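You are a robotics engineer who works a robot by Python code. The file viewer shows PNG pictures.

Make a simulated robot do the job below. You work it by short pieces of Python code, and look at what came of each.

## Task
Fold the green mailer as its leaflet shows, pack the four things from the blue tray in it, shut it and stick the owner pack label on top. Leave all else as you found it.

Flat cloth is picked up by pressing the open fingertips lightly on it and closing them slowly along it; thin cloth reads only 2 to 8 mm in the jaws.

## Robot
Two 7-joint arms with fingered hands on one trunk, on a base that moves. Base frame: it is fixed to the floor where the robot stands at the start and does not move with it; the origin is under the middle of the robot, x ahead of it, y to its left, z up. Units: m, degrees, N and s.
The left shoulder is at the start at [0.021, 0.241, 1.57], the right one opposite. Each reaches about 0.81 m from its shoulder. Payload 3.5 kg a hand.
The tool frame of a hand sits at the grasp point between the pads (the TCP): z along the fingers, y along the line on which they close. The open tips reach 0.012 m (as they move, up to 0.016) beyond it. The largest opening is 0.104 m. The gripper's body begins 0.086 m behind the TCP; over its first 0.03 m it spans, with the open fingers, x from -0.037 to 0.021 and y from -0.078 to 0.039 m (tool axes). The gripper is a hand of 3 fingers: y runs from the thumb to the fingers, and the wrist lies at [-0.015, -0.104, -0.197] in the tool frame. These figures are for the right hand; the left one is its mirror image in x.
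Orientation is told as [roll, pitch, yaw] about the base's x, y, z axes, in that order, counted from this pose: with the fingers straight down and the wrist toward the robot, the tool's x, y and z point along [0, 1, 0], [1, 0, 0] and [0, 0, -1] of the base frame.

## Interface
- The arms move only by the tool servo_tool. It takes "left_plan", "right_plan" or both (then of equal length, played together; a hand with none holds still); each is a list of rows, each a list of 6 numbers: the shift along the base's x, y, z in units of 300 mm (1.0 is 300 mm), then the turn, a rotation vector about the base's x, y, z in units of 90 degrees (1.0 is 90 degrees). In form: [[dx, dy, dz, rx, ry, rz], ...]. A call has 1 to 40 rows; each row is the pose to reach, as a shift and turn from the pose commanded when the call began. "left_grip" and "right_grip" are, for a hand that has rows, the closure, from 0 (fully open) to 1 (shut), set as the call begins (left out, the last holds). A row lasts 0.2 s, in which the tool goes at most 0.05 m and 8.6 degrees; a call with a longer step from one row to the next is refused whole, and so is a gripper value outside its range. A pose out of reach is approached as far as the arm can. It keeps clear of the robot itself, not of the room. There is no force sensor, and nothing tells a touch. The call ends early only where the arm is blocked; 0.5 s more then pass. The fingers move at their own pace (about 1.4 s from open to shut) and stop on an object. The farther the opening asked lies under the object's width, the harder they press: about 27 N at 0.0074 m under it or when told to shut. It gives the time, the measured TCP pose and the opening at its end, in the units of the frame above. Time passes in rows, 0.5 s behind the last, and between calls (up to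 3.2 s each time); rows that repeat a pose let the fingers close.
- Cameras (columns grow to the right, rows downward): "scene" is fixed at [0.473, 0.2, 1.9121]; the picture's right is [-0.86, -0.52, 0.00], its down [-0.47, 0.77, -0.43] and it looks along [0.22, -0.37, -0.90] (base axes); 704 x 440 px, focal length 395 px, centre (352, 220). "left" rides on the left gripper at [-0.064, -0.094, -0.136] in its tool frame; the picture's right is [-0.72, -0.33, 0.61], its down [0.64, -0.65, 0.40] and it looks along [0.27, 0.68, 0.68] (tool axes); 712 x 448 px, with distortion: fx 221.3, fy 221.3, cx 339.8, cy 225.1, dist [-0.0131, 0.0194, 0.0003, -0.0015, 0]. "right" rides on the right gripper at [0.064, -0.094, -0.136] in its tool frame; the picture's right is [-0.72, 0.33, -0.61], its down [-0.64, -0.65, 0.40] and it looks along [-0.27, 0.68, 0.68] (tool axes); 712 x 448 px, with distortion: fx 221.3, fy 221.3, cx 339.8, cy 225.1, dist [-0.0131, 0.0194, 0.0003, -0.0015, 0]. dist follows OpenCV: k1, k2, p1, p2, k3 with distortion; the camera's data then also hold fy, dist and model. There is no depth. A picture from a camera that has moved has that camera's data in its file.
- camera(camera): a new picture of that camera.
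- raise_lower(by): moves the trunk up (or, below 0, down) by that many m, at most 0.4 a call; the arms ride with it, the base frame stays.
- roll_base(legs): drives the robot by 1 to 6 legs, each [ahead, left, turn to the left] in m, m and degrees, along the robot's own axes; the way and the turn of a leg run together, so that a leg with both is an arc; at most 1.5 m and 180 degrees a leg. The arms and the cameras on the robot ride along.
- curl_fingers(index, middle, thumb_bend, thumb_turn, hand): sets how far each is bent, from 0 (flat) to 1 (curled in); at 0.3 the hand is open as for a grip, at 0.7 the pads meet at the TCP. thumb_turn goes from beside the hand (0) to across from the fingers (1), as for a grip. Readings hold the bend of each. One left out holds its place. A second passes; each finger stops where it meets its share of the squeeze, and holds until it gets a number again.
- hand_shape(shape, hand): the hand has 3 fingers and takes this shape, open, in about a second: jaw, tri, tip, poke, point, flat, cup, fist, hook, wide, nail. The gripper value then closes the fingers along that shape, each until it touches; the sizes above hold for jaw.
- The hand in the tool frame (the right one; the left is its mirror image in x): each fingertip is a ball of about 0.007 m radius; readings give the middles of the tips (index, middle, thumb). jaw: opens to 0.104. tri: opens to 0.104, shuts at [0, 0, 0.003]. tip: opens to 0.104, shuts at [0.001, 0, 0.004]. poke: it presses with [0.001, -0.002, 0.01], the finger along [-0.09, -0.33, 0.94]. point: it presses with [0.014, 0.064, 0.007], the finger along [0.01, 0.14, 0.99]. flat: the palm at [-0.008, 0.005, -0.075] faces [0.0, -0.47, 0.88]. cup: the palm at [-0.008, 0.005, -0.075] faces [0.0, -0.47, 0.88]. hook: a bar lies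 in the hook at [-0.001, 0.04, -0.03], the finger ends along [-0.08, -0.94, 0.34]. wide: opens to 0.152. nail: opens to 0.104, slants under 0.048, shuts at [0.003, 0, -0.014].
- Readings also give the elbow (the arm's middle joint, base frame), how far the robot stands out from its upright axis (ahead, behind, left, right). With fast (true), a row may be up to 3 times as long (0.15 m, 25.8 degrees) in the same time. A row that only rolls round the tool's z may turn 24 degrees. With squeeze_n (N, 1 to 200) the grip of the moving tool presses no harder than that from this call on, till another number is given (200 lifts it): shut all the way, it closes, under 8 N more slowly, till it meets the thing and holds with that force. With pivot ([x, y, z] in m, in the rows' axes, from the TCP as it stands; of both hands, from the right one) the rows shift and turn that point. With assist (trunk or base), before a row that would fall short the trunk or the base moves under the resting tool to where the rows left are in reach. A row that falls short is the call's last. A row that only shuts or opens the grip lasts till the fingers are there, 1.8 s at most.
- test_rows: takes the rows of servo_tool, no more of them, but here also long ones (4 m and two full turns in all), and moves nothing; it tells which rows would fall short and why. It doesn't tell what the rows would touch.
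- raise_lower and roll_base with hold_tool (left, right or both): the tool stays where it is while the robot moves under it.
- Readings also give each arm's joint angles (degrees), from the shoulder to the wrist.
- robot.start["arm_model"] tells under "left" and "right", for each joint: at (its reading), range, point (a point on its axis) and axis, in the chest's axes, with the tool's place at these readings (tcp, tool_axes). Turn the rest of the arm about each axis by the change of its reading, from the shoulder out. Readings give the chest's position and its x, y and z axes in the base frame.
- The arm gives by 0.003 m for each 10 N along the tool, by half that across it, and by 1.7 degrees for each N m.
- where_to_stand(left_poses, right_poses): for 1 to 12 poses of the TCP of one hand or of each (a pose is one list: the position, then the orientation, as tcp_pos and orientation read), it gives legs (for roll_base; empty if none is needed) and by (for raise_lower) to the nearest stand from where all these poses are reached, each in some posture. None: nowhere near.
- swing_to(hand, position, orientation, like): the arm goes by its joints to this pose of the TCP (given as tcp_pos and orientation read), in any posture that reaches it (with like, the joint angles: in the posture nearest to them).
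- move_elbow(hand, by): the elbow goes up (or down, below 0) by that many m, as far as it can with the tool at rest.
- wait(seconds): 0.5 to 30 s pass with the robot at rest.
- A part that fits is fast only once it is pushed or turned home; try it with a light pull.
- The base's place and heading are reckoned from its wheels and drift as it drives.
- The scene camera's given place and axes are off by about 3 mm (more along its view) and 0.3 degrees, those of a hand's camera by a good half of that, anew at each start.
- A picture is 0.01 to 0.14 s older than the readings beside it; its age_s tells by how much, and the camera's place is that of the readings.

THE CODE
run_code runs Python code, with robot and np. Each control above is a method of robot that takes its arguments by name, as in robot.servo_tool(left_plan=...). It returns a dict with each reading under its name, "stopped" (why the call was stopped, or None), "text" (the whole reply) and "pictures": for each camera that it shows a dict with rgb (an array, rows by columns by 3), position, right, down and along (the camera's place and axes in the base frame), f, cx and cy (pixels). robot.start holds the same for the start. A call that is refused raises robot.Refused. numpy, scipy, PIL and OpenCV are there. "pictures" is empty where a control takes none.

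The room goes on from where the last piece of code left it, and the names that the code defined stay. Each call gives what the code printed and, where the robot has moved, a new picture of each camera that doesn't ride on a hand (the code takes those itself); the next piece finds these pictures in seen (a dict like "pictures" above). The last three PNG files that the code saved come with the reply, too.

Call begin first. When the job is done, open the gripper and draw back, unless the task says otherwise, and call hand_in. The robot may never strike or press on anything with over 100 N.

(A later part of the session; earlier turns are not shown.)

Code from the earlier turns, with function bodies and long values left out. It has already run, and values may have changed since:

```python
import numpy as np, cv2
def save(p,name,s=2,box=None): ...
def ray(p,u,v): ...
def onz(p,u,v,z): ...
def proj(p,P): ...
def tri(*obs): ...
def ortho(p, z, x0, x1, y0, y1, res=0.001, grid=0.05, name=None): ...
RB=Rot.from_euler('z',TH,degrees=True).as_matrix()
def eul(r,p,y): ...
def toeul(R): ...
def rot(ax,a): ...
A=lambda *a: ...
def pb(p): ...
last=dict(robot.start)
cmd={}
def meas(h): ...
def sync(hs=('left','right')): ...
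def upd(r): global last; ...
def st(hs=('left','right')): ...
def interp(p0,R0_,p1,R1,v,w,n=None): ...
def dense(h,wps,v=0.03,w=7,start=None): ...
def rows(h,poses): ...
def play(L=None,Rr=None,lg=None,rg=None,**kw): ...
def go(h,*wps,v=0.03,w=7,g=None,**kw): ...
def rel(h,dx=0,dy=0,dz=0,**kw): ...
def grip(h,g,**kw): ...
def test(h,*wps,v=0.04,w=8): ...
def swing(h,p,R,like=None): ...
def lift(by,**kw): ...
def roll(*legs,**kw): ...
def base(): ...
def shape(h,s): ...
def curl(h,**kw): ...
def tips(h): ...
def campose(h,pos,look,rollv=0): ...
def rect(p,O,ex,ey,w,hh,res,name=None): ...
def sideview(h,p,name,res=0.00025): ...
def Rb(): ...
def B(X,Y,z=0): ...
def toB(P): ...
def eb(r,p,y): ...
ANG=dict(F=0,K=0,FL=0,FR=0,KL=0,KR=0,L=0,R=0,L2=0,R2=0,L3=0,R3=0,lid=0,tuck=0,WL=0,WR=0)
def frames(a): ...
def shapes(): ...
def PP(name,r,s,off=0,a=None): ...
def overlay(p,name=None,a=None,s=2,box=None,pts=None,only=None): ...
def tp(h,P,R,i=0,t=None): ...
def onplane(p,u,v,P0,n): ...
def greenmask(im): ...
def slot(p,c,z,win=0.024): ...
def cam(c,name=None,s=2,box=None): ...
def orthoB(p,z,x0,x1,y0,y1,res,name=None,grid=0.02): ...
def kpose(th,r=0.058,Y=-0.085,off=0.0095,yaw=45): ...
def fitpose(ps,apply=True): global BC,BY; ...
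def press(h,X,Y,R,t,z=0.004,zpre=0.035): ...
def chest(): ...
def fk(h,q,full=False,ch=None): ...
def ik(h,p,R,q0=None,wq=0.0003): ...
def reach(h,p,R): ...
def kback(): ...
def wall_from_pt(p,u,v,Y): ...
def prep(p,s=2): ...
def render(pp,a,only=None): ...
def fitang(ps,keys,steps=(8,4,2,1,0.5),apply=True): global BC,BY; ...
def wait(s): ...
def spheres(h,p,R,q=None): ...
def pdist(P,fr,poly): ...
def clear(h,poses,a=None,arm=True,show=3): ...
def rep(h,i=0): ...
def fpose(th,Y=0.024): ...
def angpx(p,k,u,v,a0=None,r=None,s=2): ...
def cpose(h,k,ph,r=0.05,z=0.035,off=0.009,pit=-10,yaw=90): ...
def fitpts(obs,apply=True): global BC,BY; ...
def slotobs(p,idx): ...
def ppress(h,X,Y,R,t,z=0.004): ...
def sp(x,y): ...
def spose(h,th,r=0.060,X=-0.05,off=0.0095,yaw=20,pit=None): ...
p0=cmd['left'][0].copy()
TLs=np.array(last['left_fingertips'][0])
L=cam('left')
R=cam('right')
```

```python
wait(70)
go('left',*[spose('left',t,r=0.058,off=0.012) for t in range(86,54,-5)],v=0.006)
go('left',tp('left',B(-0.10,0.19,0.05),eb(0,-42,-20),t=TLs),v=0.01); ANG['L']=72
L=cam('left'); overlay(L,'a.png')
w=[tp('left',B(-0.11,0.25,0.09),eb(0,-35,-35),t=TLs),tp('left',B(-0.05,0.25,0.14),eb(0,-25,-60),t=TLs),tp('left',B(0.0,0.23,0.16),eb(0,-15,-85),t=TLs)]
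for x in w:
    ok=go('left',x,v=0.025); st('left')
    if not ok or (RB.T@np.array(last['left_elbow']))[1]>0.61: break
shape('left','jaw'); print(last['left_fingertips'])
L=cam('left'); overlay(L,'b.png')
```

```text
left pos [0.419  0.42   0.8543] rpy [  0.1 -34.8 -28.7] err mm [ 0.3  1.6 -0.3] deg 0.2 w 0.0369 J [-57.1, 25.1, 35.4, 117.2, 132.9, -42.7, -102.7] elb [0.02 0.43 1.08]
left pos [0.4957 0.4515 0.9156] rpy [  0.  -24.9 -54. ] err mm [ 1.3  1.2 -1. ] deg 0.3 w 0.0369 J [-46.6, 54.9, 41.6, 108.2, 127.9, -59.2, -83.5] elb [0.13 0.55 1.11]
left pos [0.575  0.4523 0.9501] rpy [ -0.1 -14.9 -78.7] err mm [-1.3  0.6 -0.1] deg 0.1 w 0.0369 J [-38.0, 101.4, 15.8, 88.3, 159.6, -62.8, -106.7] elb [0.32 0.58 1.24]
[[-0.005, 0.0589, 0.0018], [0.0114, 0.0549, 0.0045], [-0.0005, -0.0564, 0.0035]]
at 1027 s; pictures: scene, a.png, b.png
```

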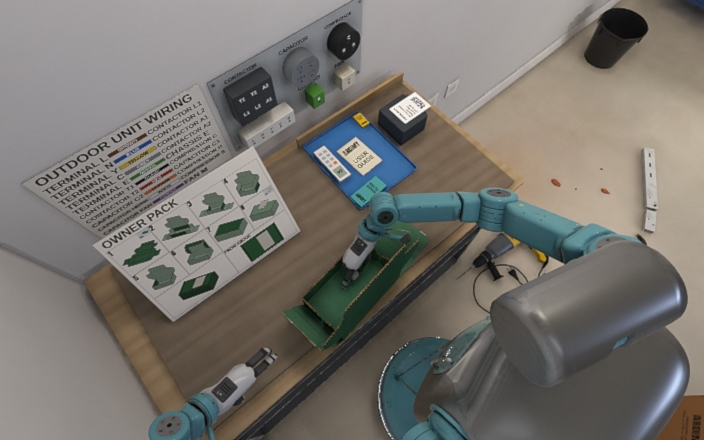

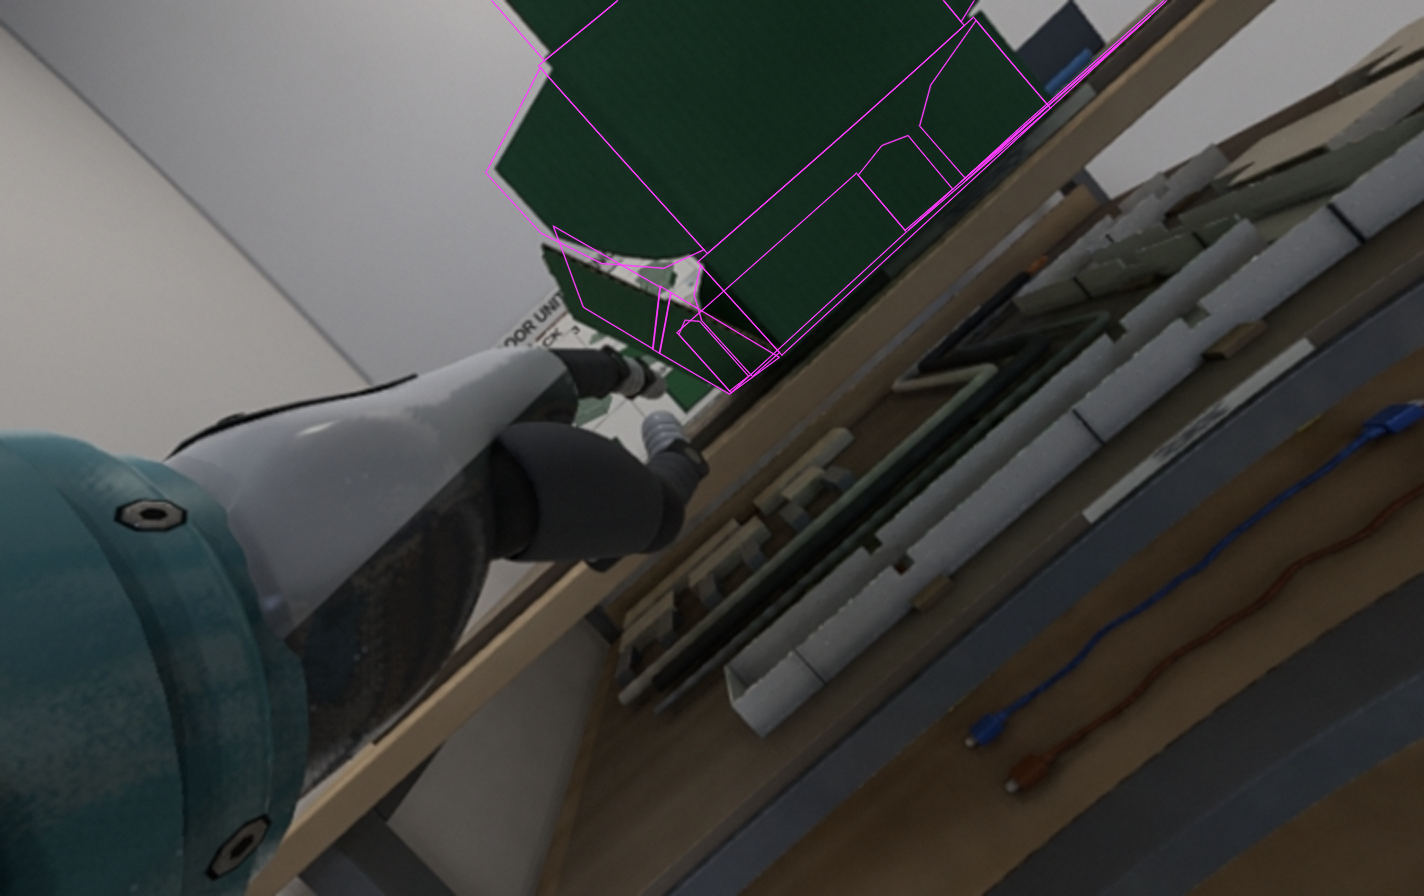

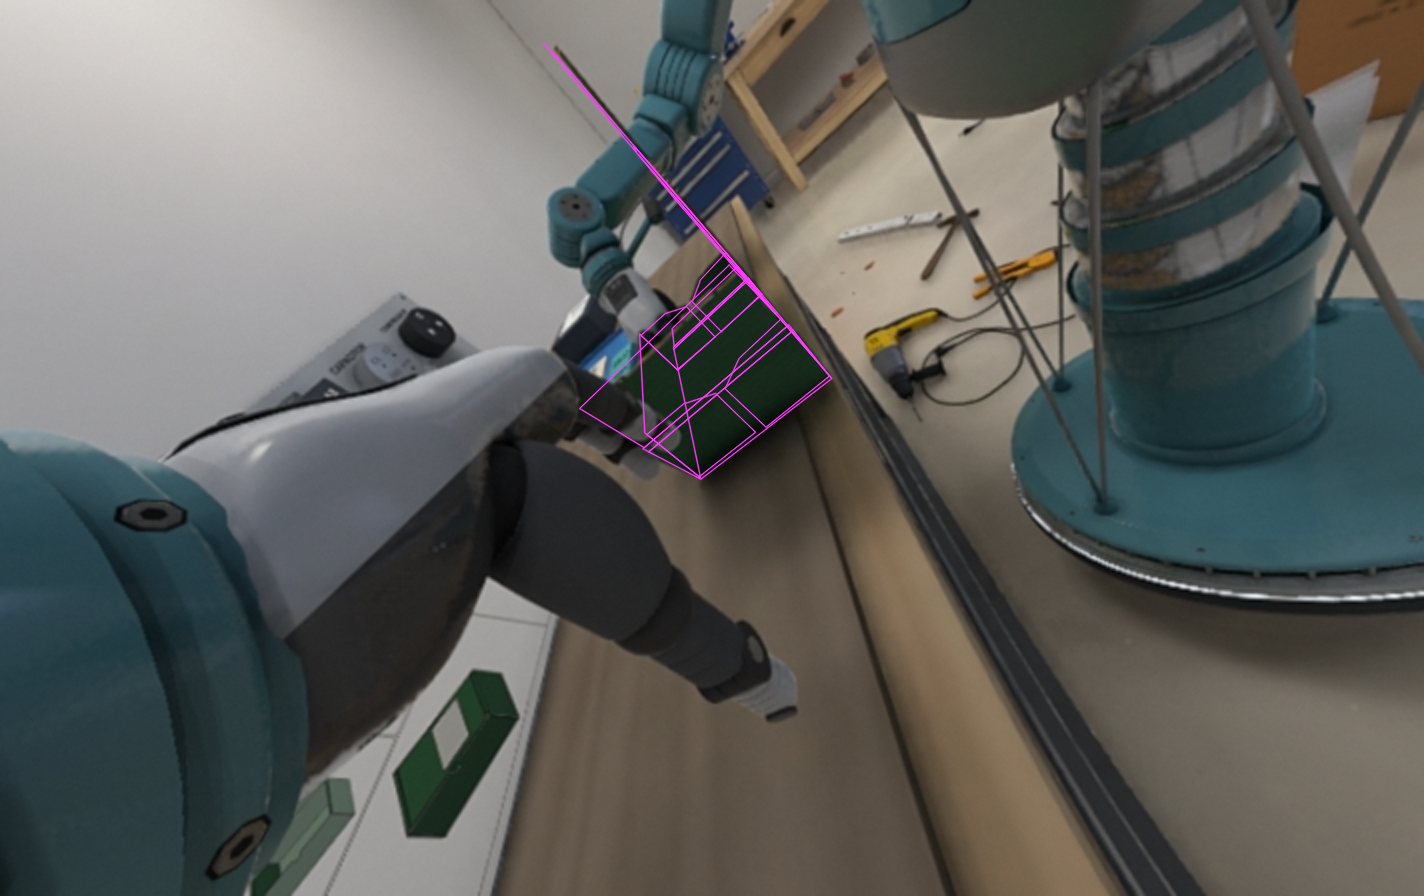

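```python
upd(robot.move_elbow(hand='left',by=-0.12)); st('left')
grip('left',0.3); print(last['left_fingertips'])
ANG['L']=67
def sang(h,Lw,al):
    k='L' if h=='left' else 'R'; return {k:Lw,k+'2':al,k+'3':al}
def jtip(h):
    t=np.array(last[h+'_fingertips']); return (t[0]+t[1])/2
def rpose(h,Lw,al,t,r=0.054,X=0.018,off=0.0088,yaw=94):
    k='L' if h=='left' else 'R'; sg=-1 if h=='left' else 1
    pit=np.interp(al,[0,15,40],[-18,-15,0])
    return tp(h,PP(k+'3',r,X,-off,sang(h,Lw,al)),eb(0,pit,sg*yaw),t=t)
tJ=jtip('left')
sts=[(67,0),(72,1),(78,2.5),(84,4),(90,6)]+[(90,a) for a in range(9,52,3)]
path=[rpose('left',*s,tJ) for s in sts]; pre_=rpose('left',67,0,tJ,off=0.025)
clear('left',[pre_]+path,a=[sang('left',*s) for s in [sts[0]]+sts],show=4); print(test('left',pre_,*path))
for s,(p,R) in list(zip(sts,path))[::3]: print(s,toB(p+R@tJ).round(3),toB(p+R@np.array(last['left_fingertips'][2])).round(3))
```

```text
left pos [0.5765 0.4533 0.9514] rpy [  0.  -14.9 -78.7] err mm [0.3 1.6 1.2] deg 0.1 w 0.1015 J [-48.5, 97.1, 31.5, 88.5, 152.6, -64.9, -101.5] elb [0.31 0.59 1.22]
[[-0.0066, 0.0414, 0.0034], [0.0112, 0.0441, 0.0036], [-0.0003, -0.0425, 0.0029]]
left reach 0.452 [(('cam', 'WL'), 0.031, 20), (('knuck', 'L3'), 0.06, 1), (('brk', 'WL'), 0.064, 20), (('knuck', 'lid'), 0.065, 16)] [-57. 137.  31. 106. 156. -27. -85.]
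every row is in reach
left fingertips at the last pose, as now bent (base frame): [[0.64, 0.006, 0.906], [0.656, -0.002, 0.906], [0.668, 0.084, 0.907]]
(67, 0) [0.018 0.177 0.121] [0.021 0.259 0.095]
(84, 4) [0.018 0.132 0.135] [0.021 0.214 0.11 ]
(90, 12) [0.018 0.102 0.134] [0.021 0.184 0.111]
(90, 21) [0.018 0.085 0.127] [0.021 0.169 0.11 ]
(90, 30) [0.018 0.071 0.115] [0.021 0.156 0.106]
(90, 39) [0.018 0.062 0.099] [0.021 0.147 0.099]
(90, 48) [0.018 0.057 0.082] [0.021 0.143 0.082]
at 1030 s; pictures: scene
```

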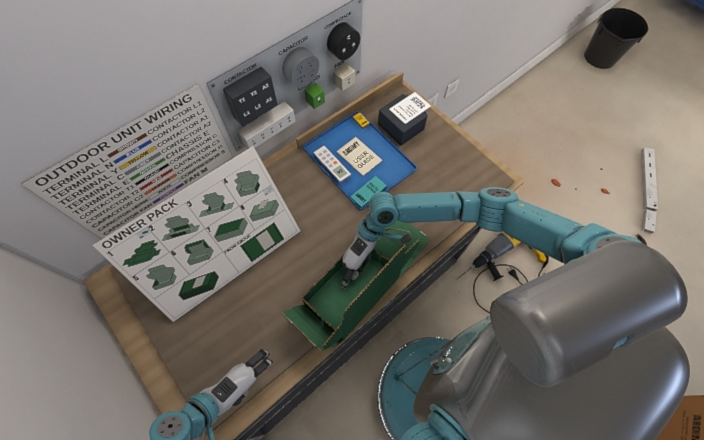

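```python
pT,RT=rpose('left',67,0,tJ,off=0.045)
q,e=ik('left',pT,RT,[50,60,-55,90,120,-70,-80]); print(q.round(1),e)
q0=np.array(last['left_joint angles'])
js=[fk('left',q0+(q-q0)*s,True) for s in np.linspace(0,1,7)]
for P,Rt,pts in js: print(toB(P).round(3),toeul(Rt).round(0),'elb',pts[3].round(2),'wr',pts[5].round(2))
```

```text
[ 45.2  72.7 -49.7  86.  133.4 -74.2 -91.9] 7.529656508358072e-05
[0.006 0.314 0.119] [ -0. -15. -79.] elb [0.31 0.59 1.23] wr [0.56 0.6  1.11]
[-0.001  0.337  0.119] [  0. -14. -76.] elb [0.29 0.59 1.22] wr [0.54 0.62 1.12]
[-0.008  0.344  0.113] [ -0. -15. -75.] elb [0.27 0.59 1.2 ] wr [0.53 0.63 1.11]
[-0.009  0.335  0.104] [ -1. -17. -75.] elb [0.27 0.59 1.18] wr [0.53 0.63 1.09]
[-0.004  0.313  0.097] [ -1. -19. -77.] elb [0.28 0.59 1.16] wr [0.55 0.61 1.08]
[0.005 0.284 0.093] [ -1. -19. -82.] elb [0.3  0.58 1.15] wr [0.57 0.59 1.08]
[0.019 0.253 0.097] [ -0. -18. -88.] elb [0.33 0.57 1.14] wr [0.6  0.55 1.08]
at 1030 s; pictures: none, as the robot has not moved
```

```python
go('left',(pT,RT),v=0.02); st('left')
swing('left',pT,RT,like=[float(x) for x in q]); st('left')
tJ=jtip('left'); path=[rpose('left',*s,tJ) for s in sts]
go('left',rpose('left',67,0,tJ,off=0.02),v=0.015)
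go('left',*path[:11],v=0.005); rep('left'); ANG.update(sang('left',*sts[10])); R=cam('right'); overlay(R,'a.png')
go('left',*path[11:],v=0.005); rep('left'); rep('right'); ANG.update(sang('left',*sts[-1])); R=cam('right'); overlay(R,'b.png'); L=cam('left'); overlay(L,'c.png')
```

```text
left pos [0.5939 0.3947 0.9258] rpy [  0.2 -17.8 -87.8] err mm [-1.5  1.6 -2.1] deg 0.3 w 0.0743 J [-64.2, 110.0, 37.3, 85.9, 165.0, -62.2, -113.7] elb [0.37 0.57 1.24]
left pos [0.5942 0.3925 0.9276] rpy [ -0.1 -18.  -87.5] err mm [0. 0. 0.] deg 0.0 w 0.0743 J [41.0, 71.4, -43.5, 86.0, 131.0, -75.7, -90.4] elb [0.33 0.57 1.13]
left err [0.9 0.4 1.4] tip [0.0094 0.0812 0.1261] [-0.0066, 0.0439, 0.0025] [0.42, 0.42, 0.41, 0.99]
left err [2.8 1.  0.5] tip [0.0122 0.06   0.0759] [-0.0058, 0.0424, 0.0043] [0.42, 0.41, 0.41, 0.99]
right err [ 1.1 -0.9  4.1] tip [0.023  0.0035 0.0084] [0.0138, 0.063, 0.0003] [0.29, 1.0, 0.98, 0.87]
at 1047 s; pictures: scene, a.png, b.png, c.png
```

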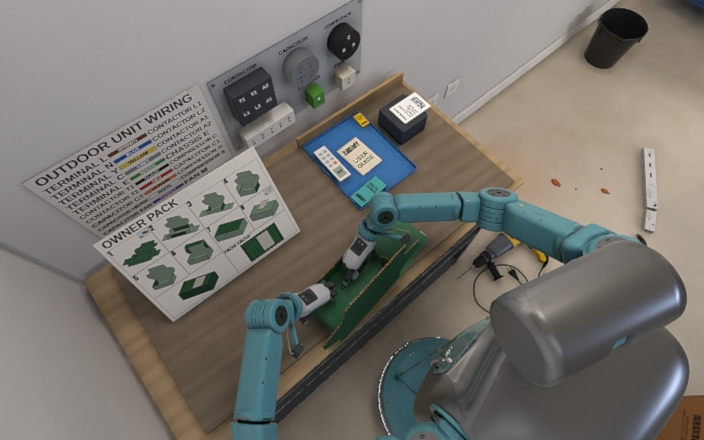

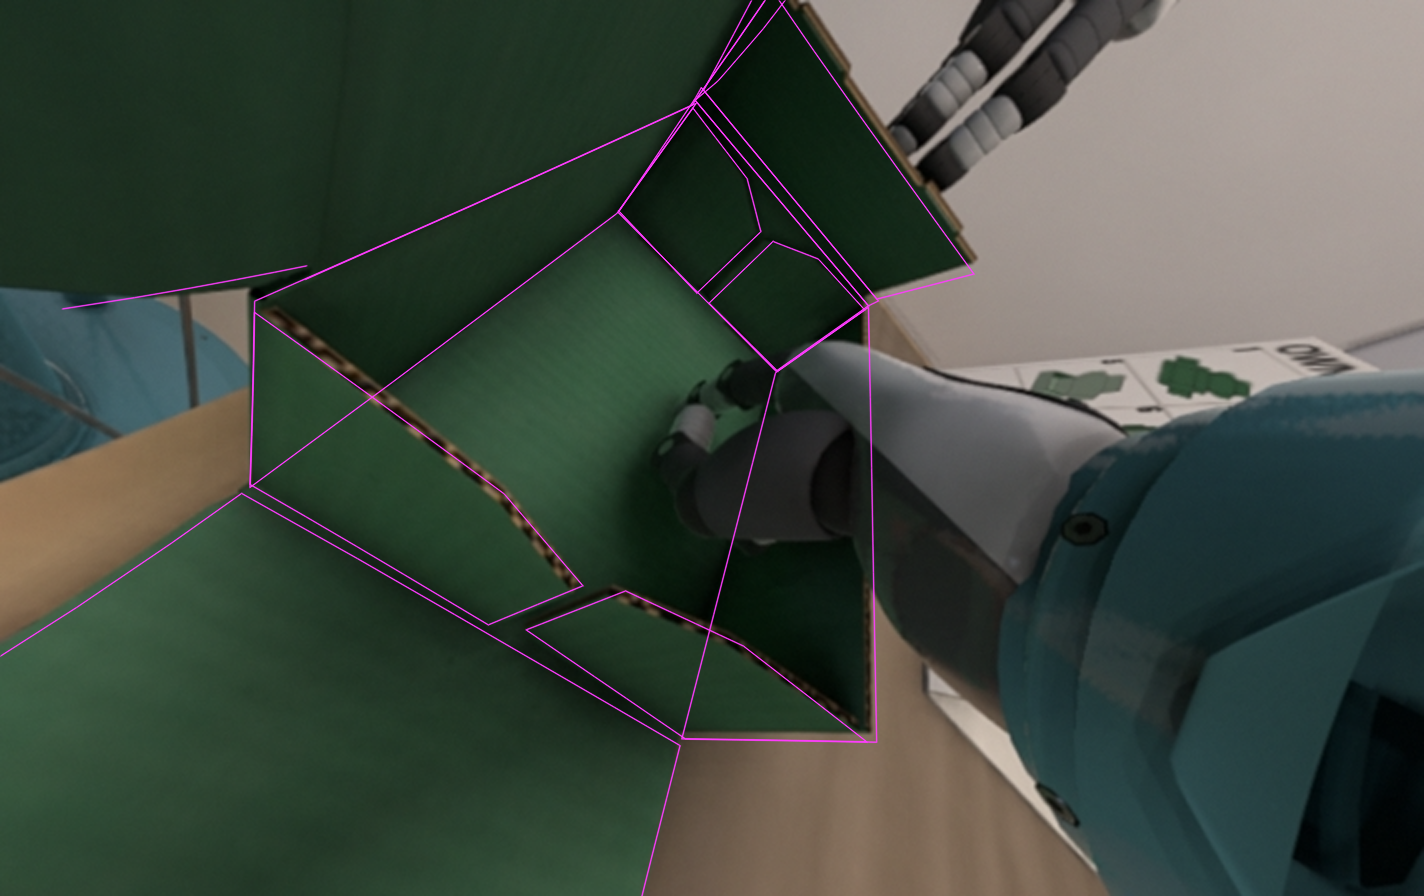

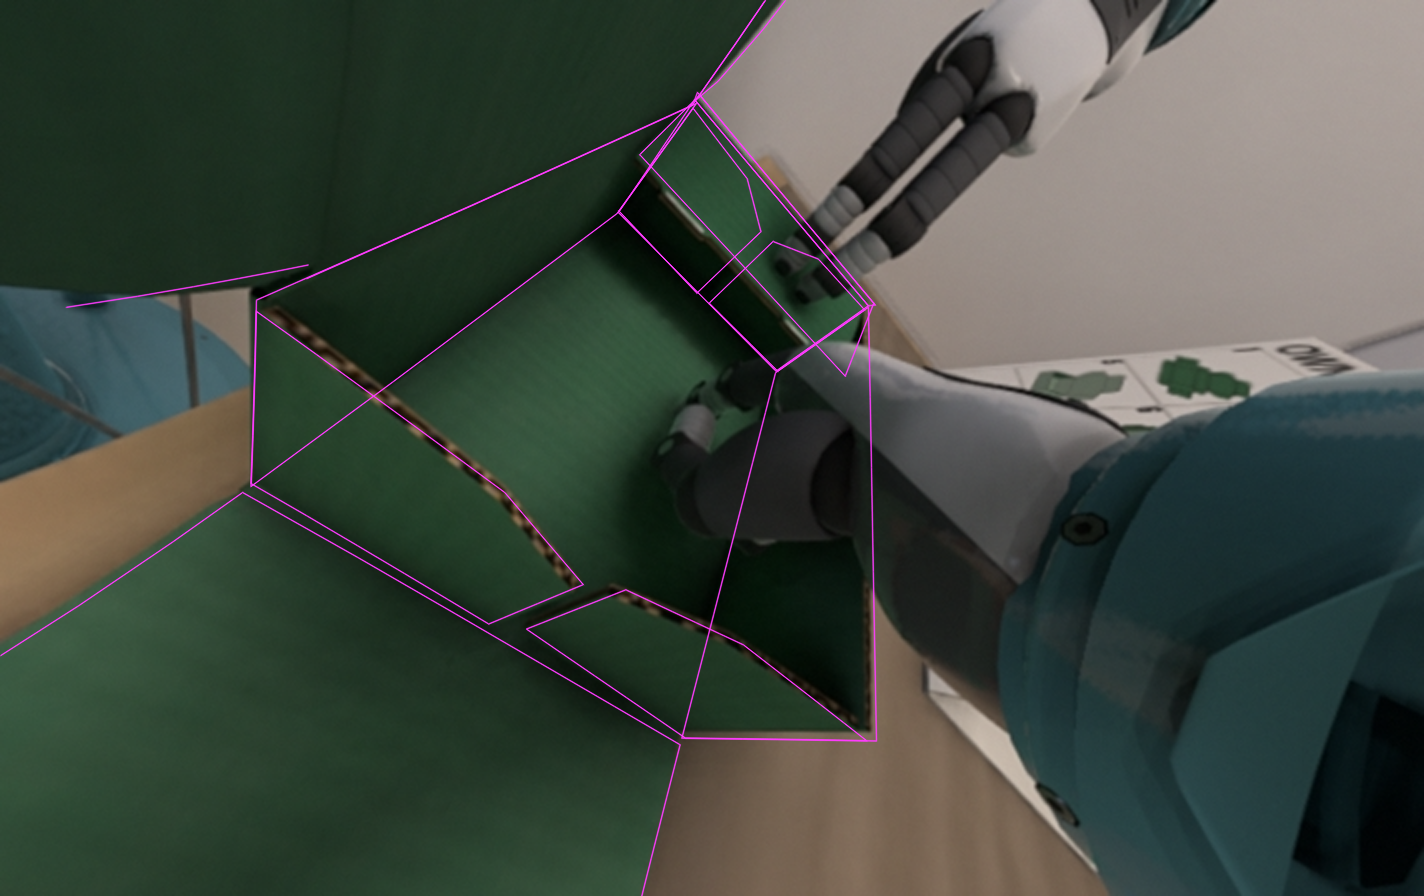

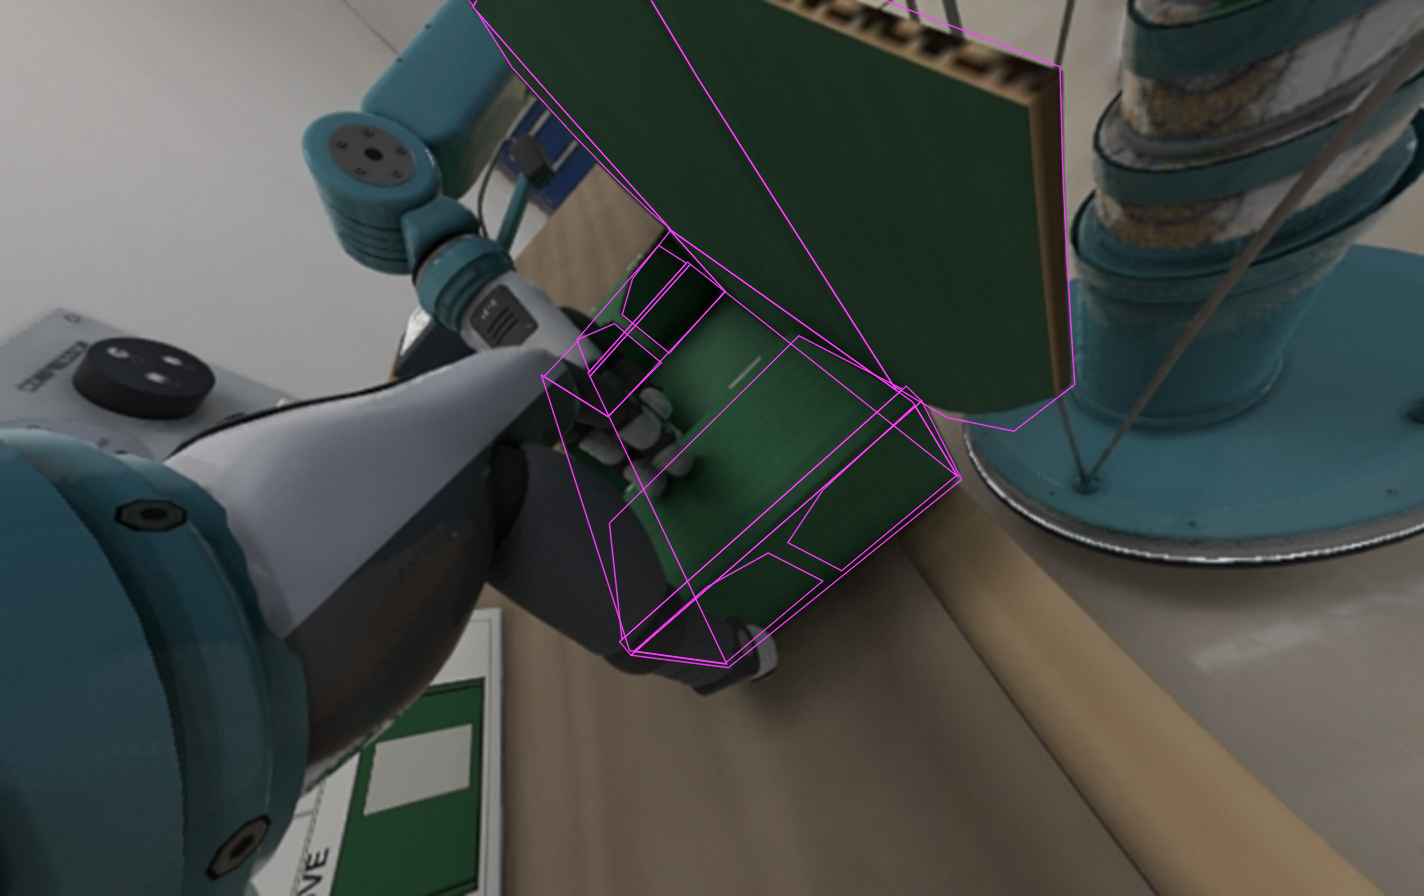

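```python
def pinchstep(h,al,r=0.054,X=0.018,yaw=92,Yt=0.1275,sq=20):
    k='L' if h=='left' else 'R'; sg=1 if h=='left' else -1
    F=toB(PP(k+'3',r,X,-0.0085,sang(h,90,al))); s=(Yt-abs(F[1]))/2; g=float(np.clip((0.0585-s)/0.0515,0,1))
    Rr=eb(0,0,-sg*yaw); P=B(X-0.003,sg*(Yt-s),F[2]-0.0+0.0035)
    go(h,(P,Rr),g=g,v=0.005,squeeze_n=sq)
    print(al,'g',round(g,2),'want',F.round(4),'tips',toB(tips(h)).round(4).tolist(),'err',(Rb().T@(meas(h)[0]-cmd[h][0])*1000).round(1),last[h+'_grip_width'])
for al in (55,60,64,68,72): pinchstep('left',al)
ANG.update(sang('left',90,72)); R=cam('right'); overlay(R,'b.png'); L=cam('left'); overlay(L,'c.png')
```

```text
55 g 0.46 want [0.018  0.0578 0.0675] tips [[0.0079, 0.0653, 0.0681], [0.0249, 0.0601, 0.0684], [0.0163, 0.1243, 0.0689]] err [0.3 2.  1.3] 0.0485
60 g 0.48 want [0.018  0.0601 0.0579] tips [[0.0083, 0.0593, 0.0575], [0.0253, 0.059, 0.0574], [0.017, 0.1289, 0.0584]] err [ 0.6 -0.3 -0.2] 0.0538
64 g 0.51 want [0.018  0.0631 0.0505] tips [[0.0103, 0.0626, 0.0509], [0.0276, 0.0625, 0.0511], [0.0188, 0.1292, 0.0527]] err [2.8 0.3 1. ] 0.0502
68 g 0.55 want [0.018  0.0671 0.0437] tips [[0.0093, 0.0683, 0.0427], [0.026, 0.0664, 0.0433], [0.0174, 0.1293, 0.0444]] err [ 1.4  1.  -0.3] 0.0462
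72 g 0.6 want [0.018  0.0719 0.0375] tips [[0.0095, 0.0732, 0.0382], [0.025, 0.0723, 0.0377], [0.017, 0.1292, 0.0386]] err [1.1 0.9 0.4] 0.0419
at 1052 s; pictures: scene, b.png, c.png
```

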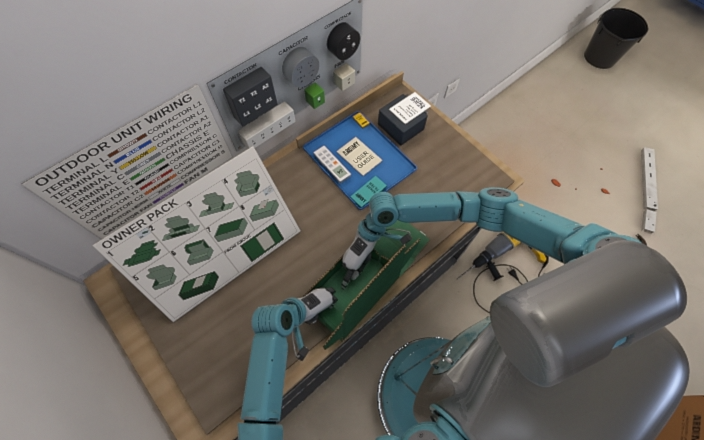

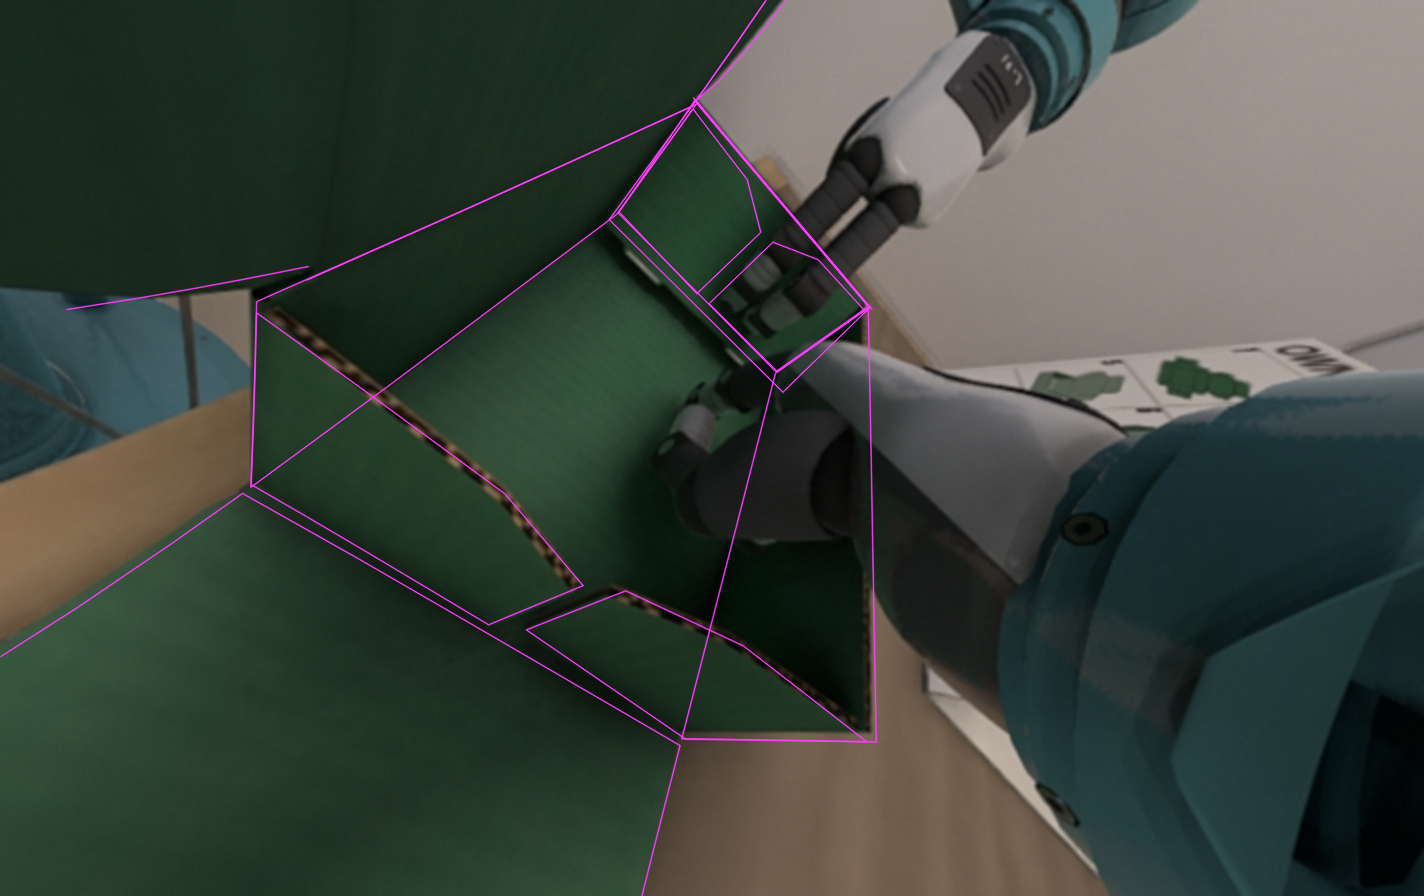

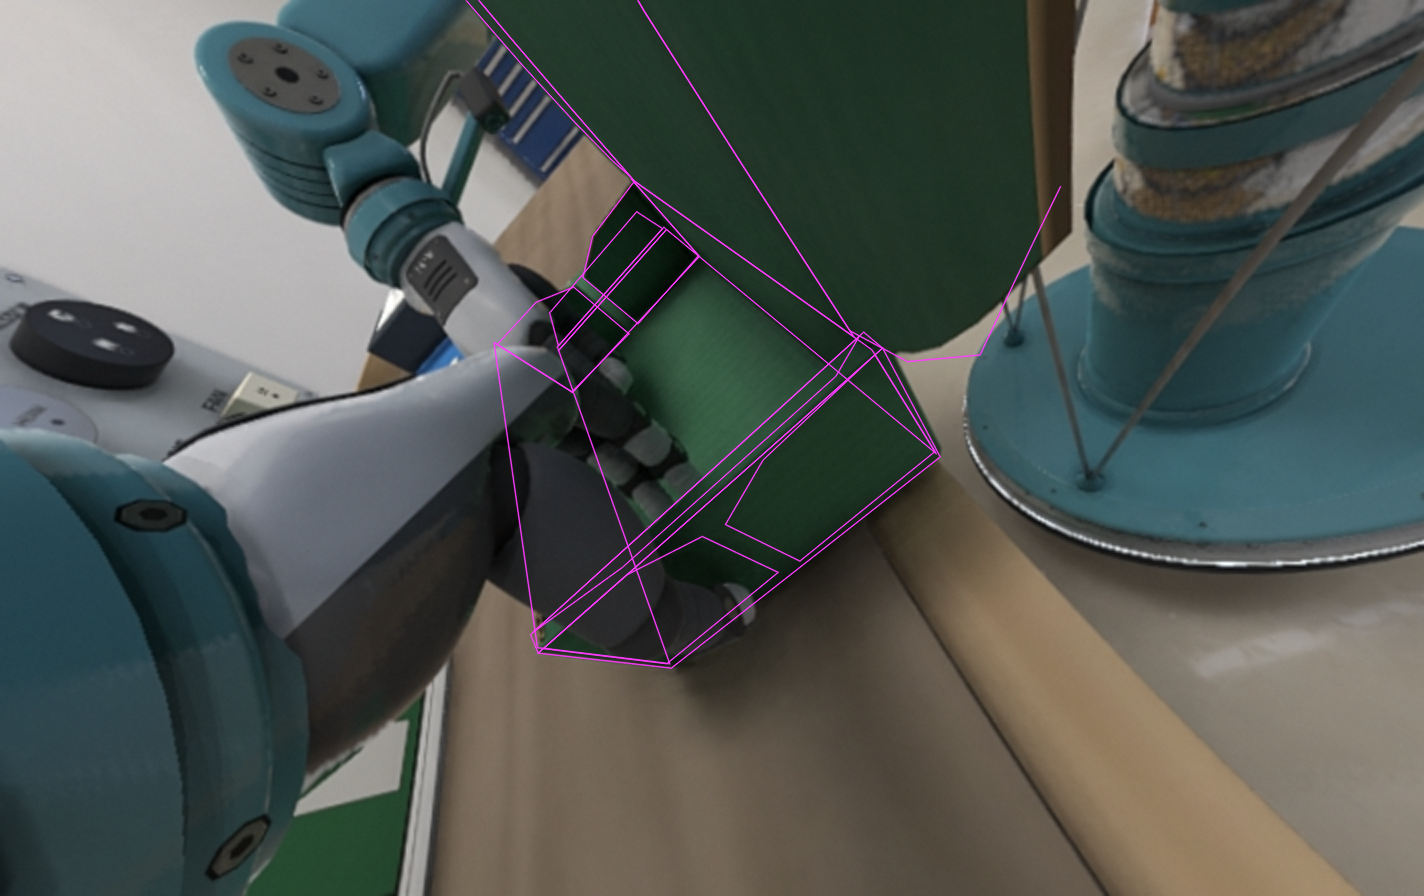

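```python
import inspect
print(ANG)
st('left'); st('right')
p=cam('scene'); overlay(p,'s.png',ANG,4,(230,190,480,430))
cam('left','l.png',2); cam('right','r.png',2)
```

```text
{'F': 90, 'K': 91.5, 'FL': 91, 'FR': 93, 'KL': 90, 'KR': 90, 'L': 90, 'R': 0, 'L2': 72, 'R2': 0, 'L3': 72, 'R3': 0, 'lid': 0, 'tuck': 0, 'WL': 0, 'WR': 0}
left pos [0.6096 0.2418 0.8724] rpy [  0.    0.1 -86.1] err mm [1.  1.1 0.4] deg 0.4 w 0.0419 J [53.5, 54.2, -60.8, 103.7, 92.5, -62.1, -49.6] elb [0.4  0.52 1.09]
right pos [0.6456 0.0844 0.8382] rpy [ 0.1 -1.4 94.4] err mm [ 1.2 -0.7  4.2] deg 1.4 w 0.0 J [58.0, 12.6, -64.6, 75.8, 76.8, -65.0, -46.8] elb [ 0.48 -0.23  1.04]
at 1052 s; pictures: s.png, l.png, r.png
```

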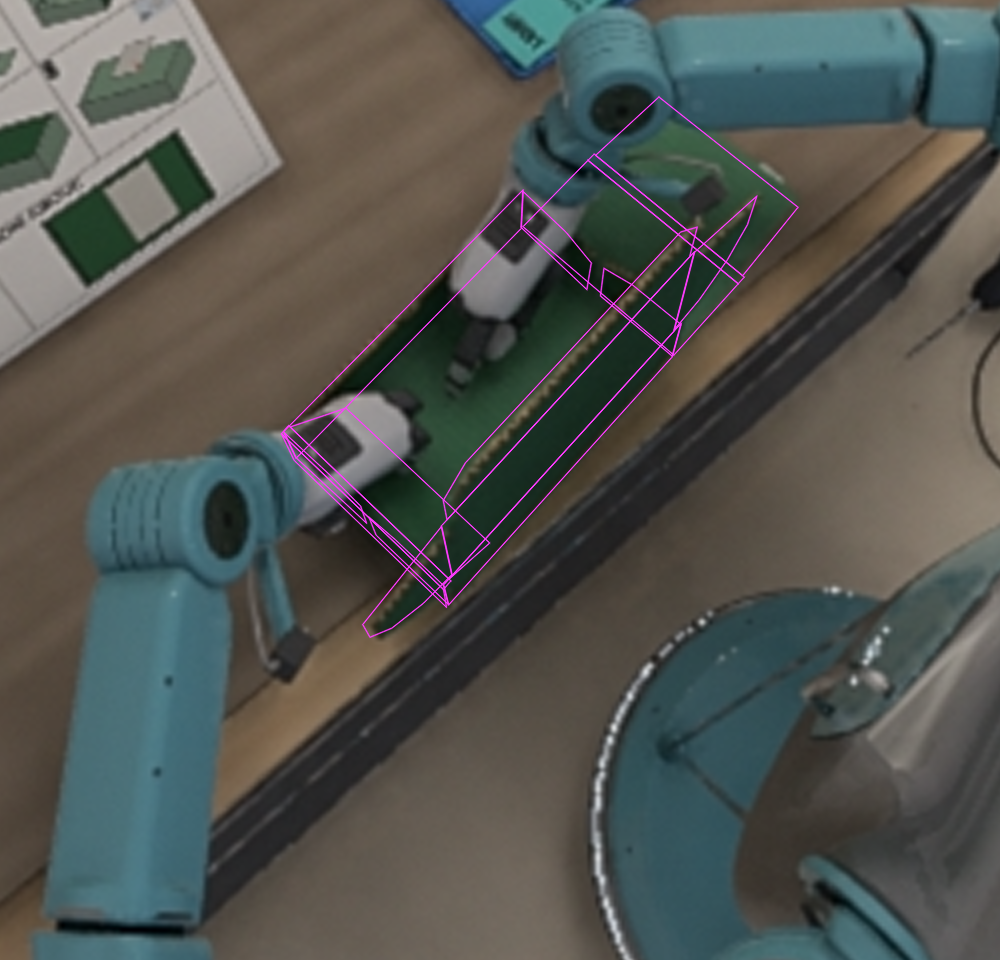

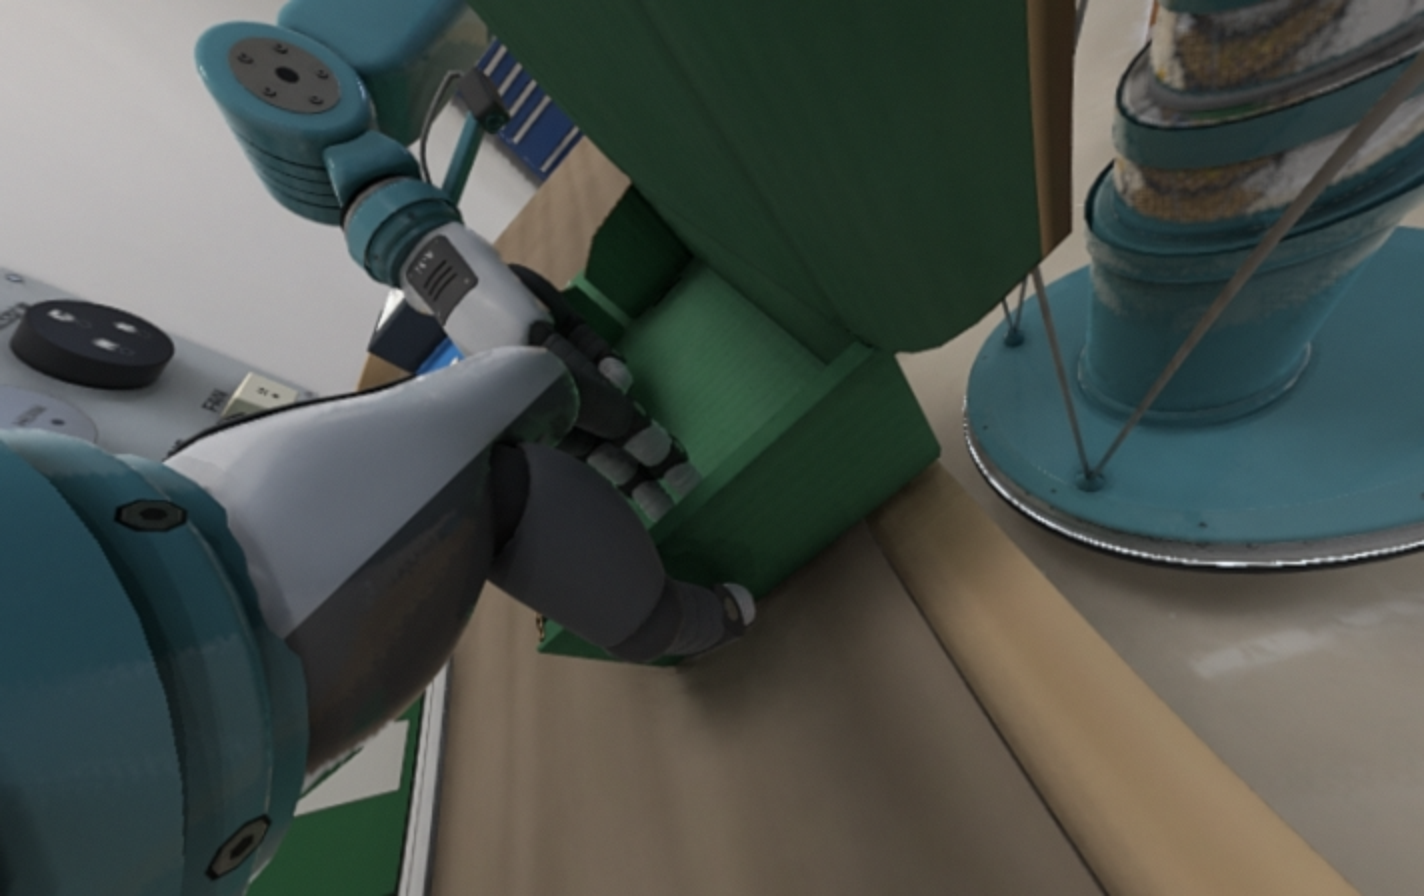

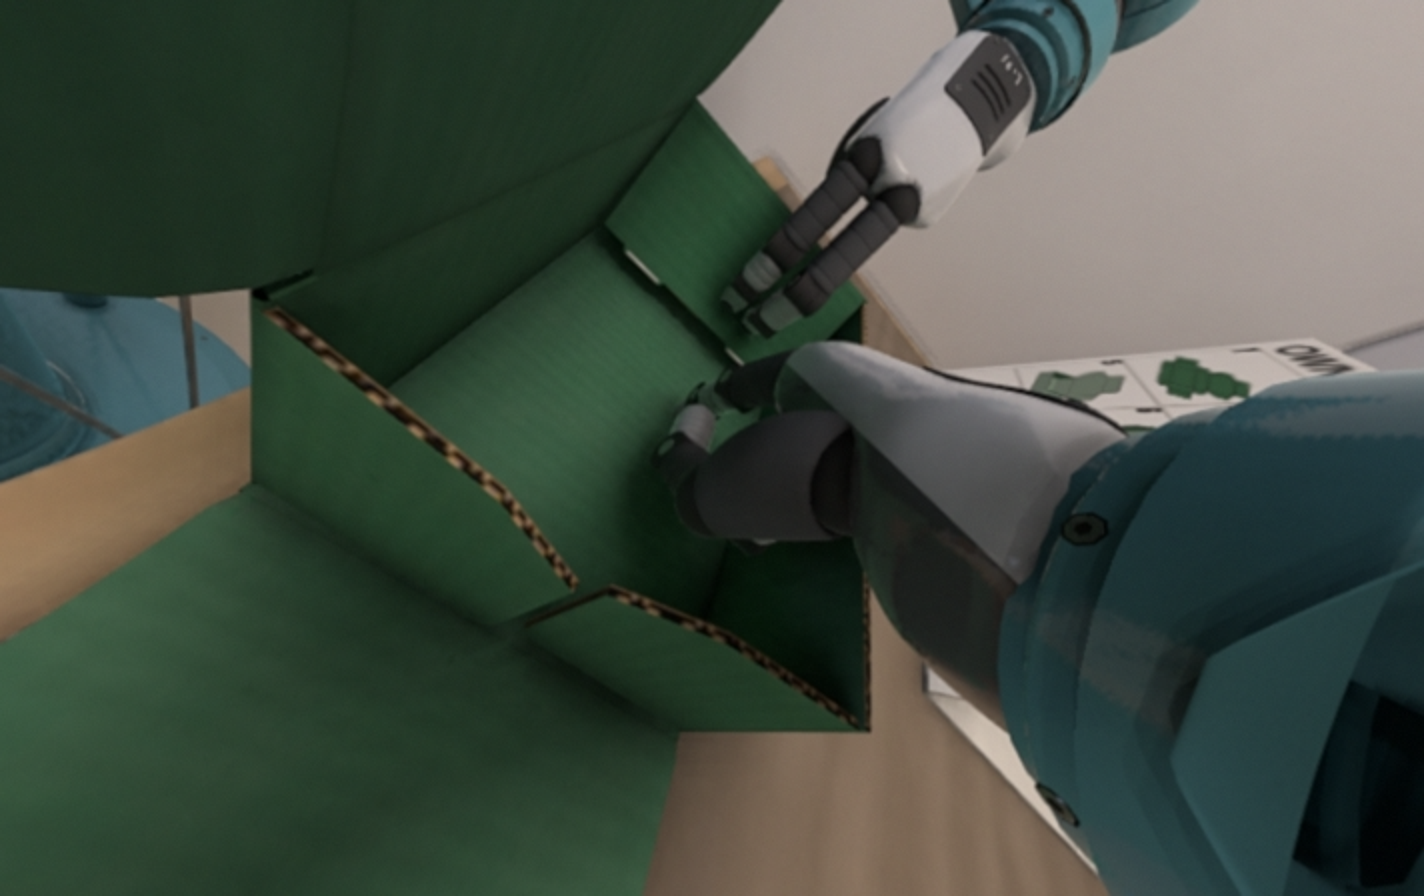

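```python
for al in (75,78,81): pinchstep('left',al)
ANG.update(L2=81,L3=81)
rep('right')
p=cam('right','r.png',4,(230,30,480,230)); overlay(p,'r2.png',ANG,4,(230,30,480,230),only=['L','L2','L3','K','F'])
cam('left','l.png',2)
```

```text
75 g 0.64 want [0.018  0.0761 0.0333] tips [[0.0083, 0.0781, 0.0351], [0.0246, 0.0777, 0.0344], [0.0167, 0.1272, 0.0377]] err [0.4 1.8 2. ] 0.0382
78 g 0.68 want [0.018  0.0806 0.0296] tips [[0.0094, 0.0801, 0.0305], [0.0258, 0.0799, 0.0307], [0.0162, 0.1256, 0.0331]] err [1.2 1.2 1.7] 0.0355
81 g 0.73 want [0.018  0.0855 0.0264] tips [[0.0093, 0.088, 0.0297], [0.0254, 0.087, 0.0316], [0.0152, 0.1237, 0.0321]] err [0.8 2.1 2.9] 0.0308
right err [ 1.1 -0.6  3.9] tip [0.0225 0.0042 0.0085] [0.0143, 0.0633, 0.0] [0.29, 1.0, 0.98, 0.87]
at 1054 s; pictures: scene, r.png, r2.png, l.png
```

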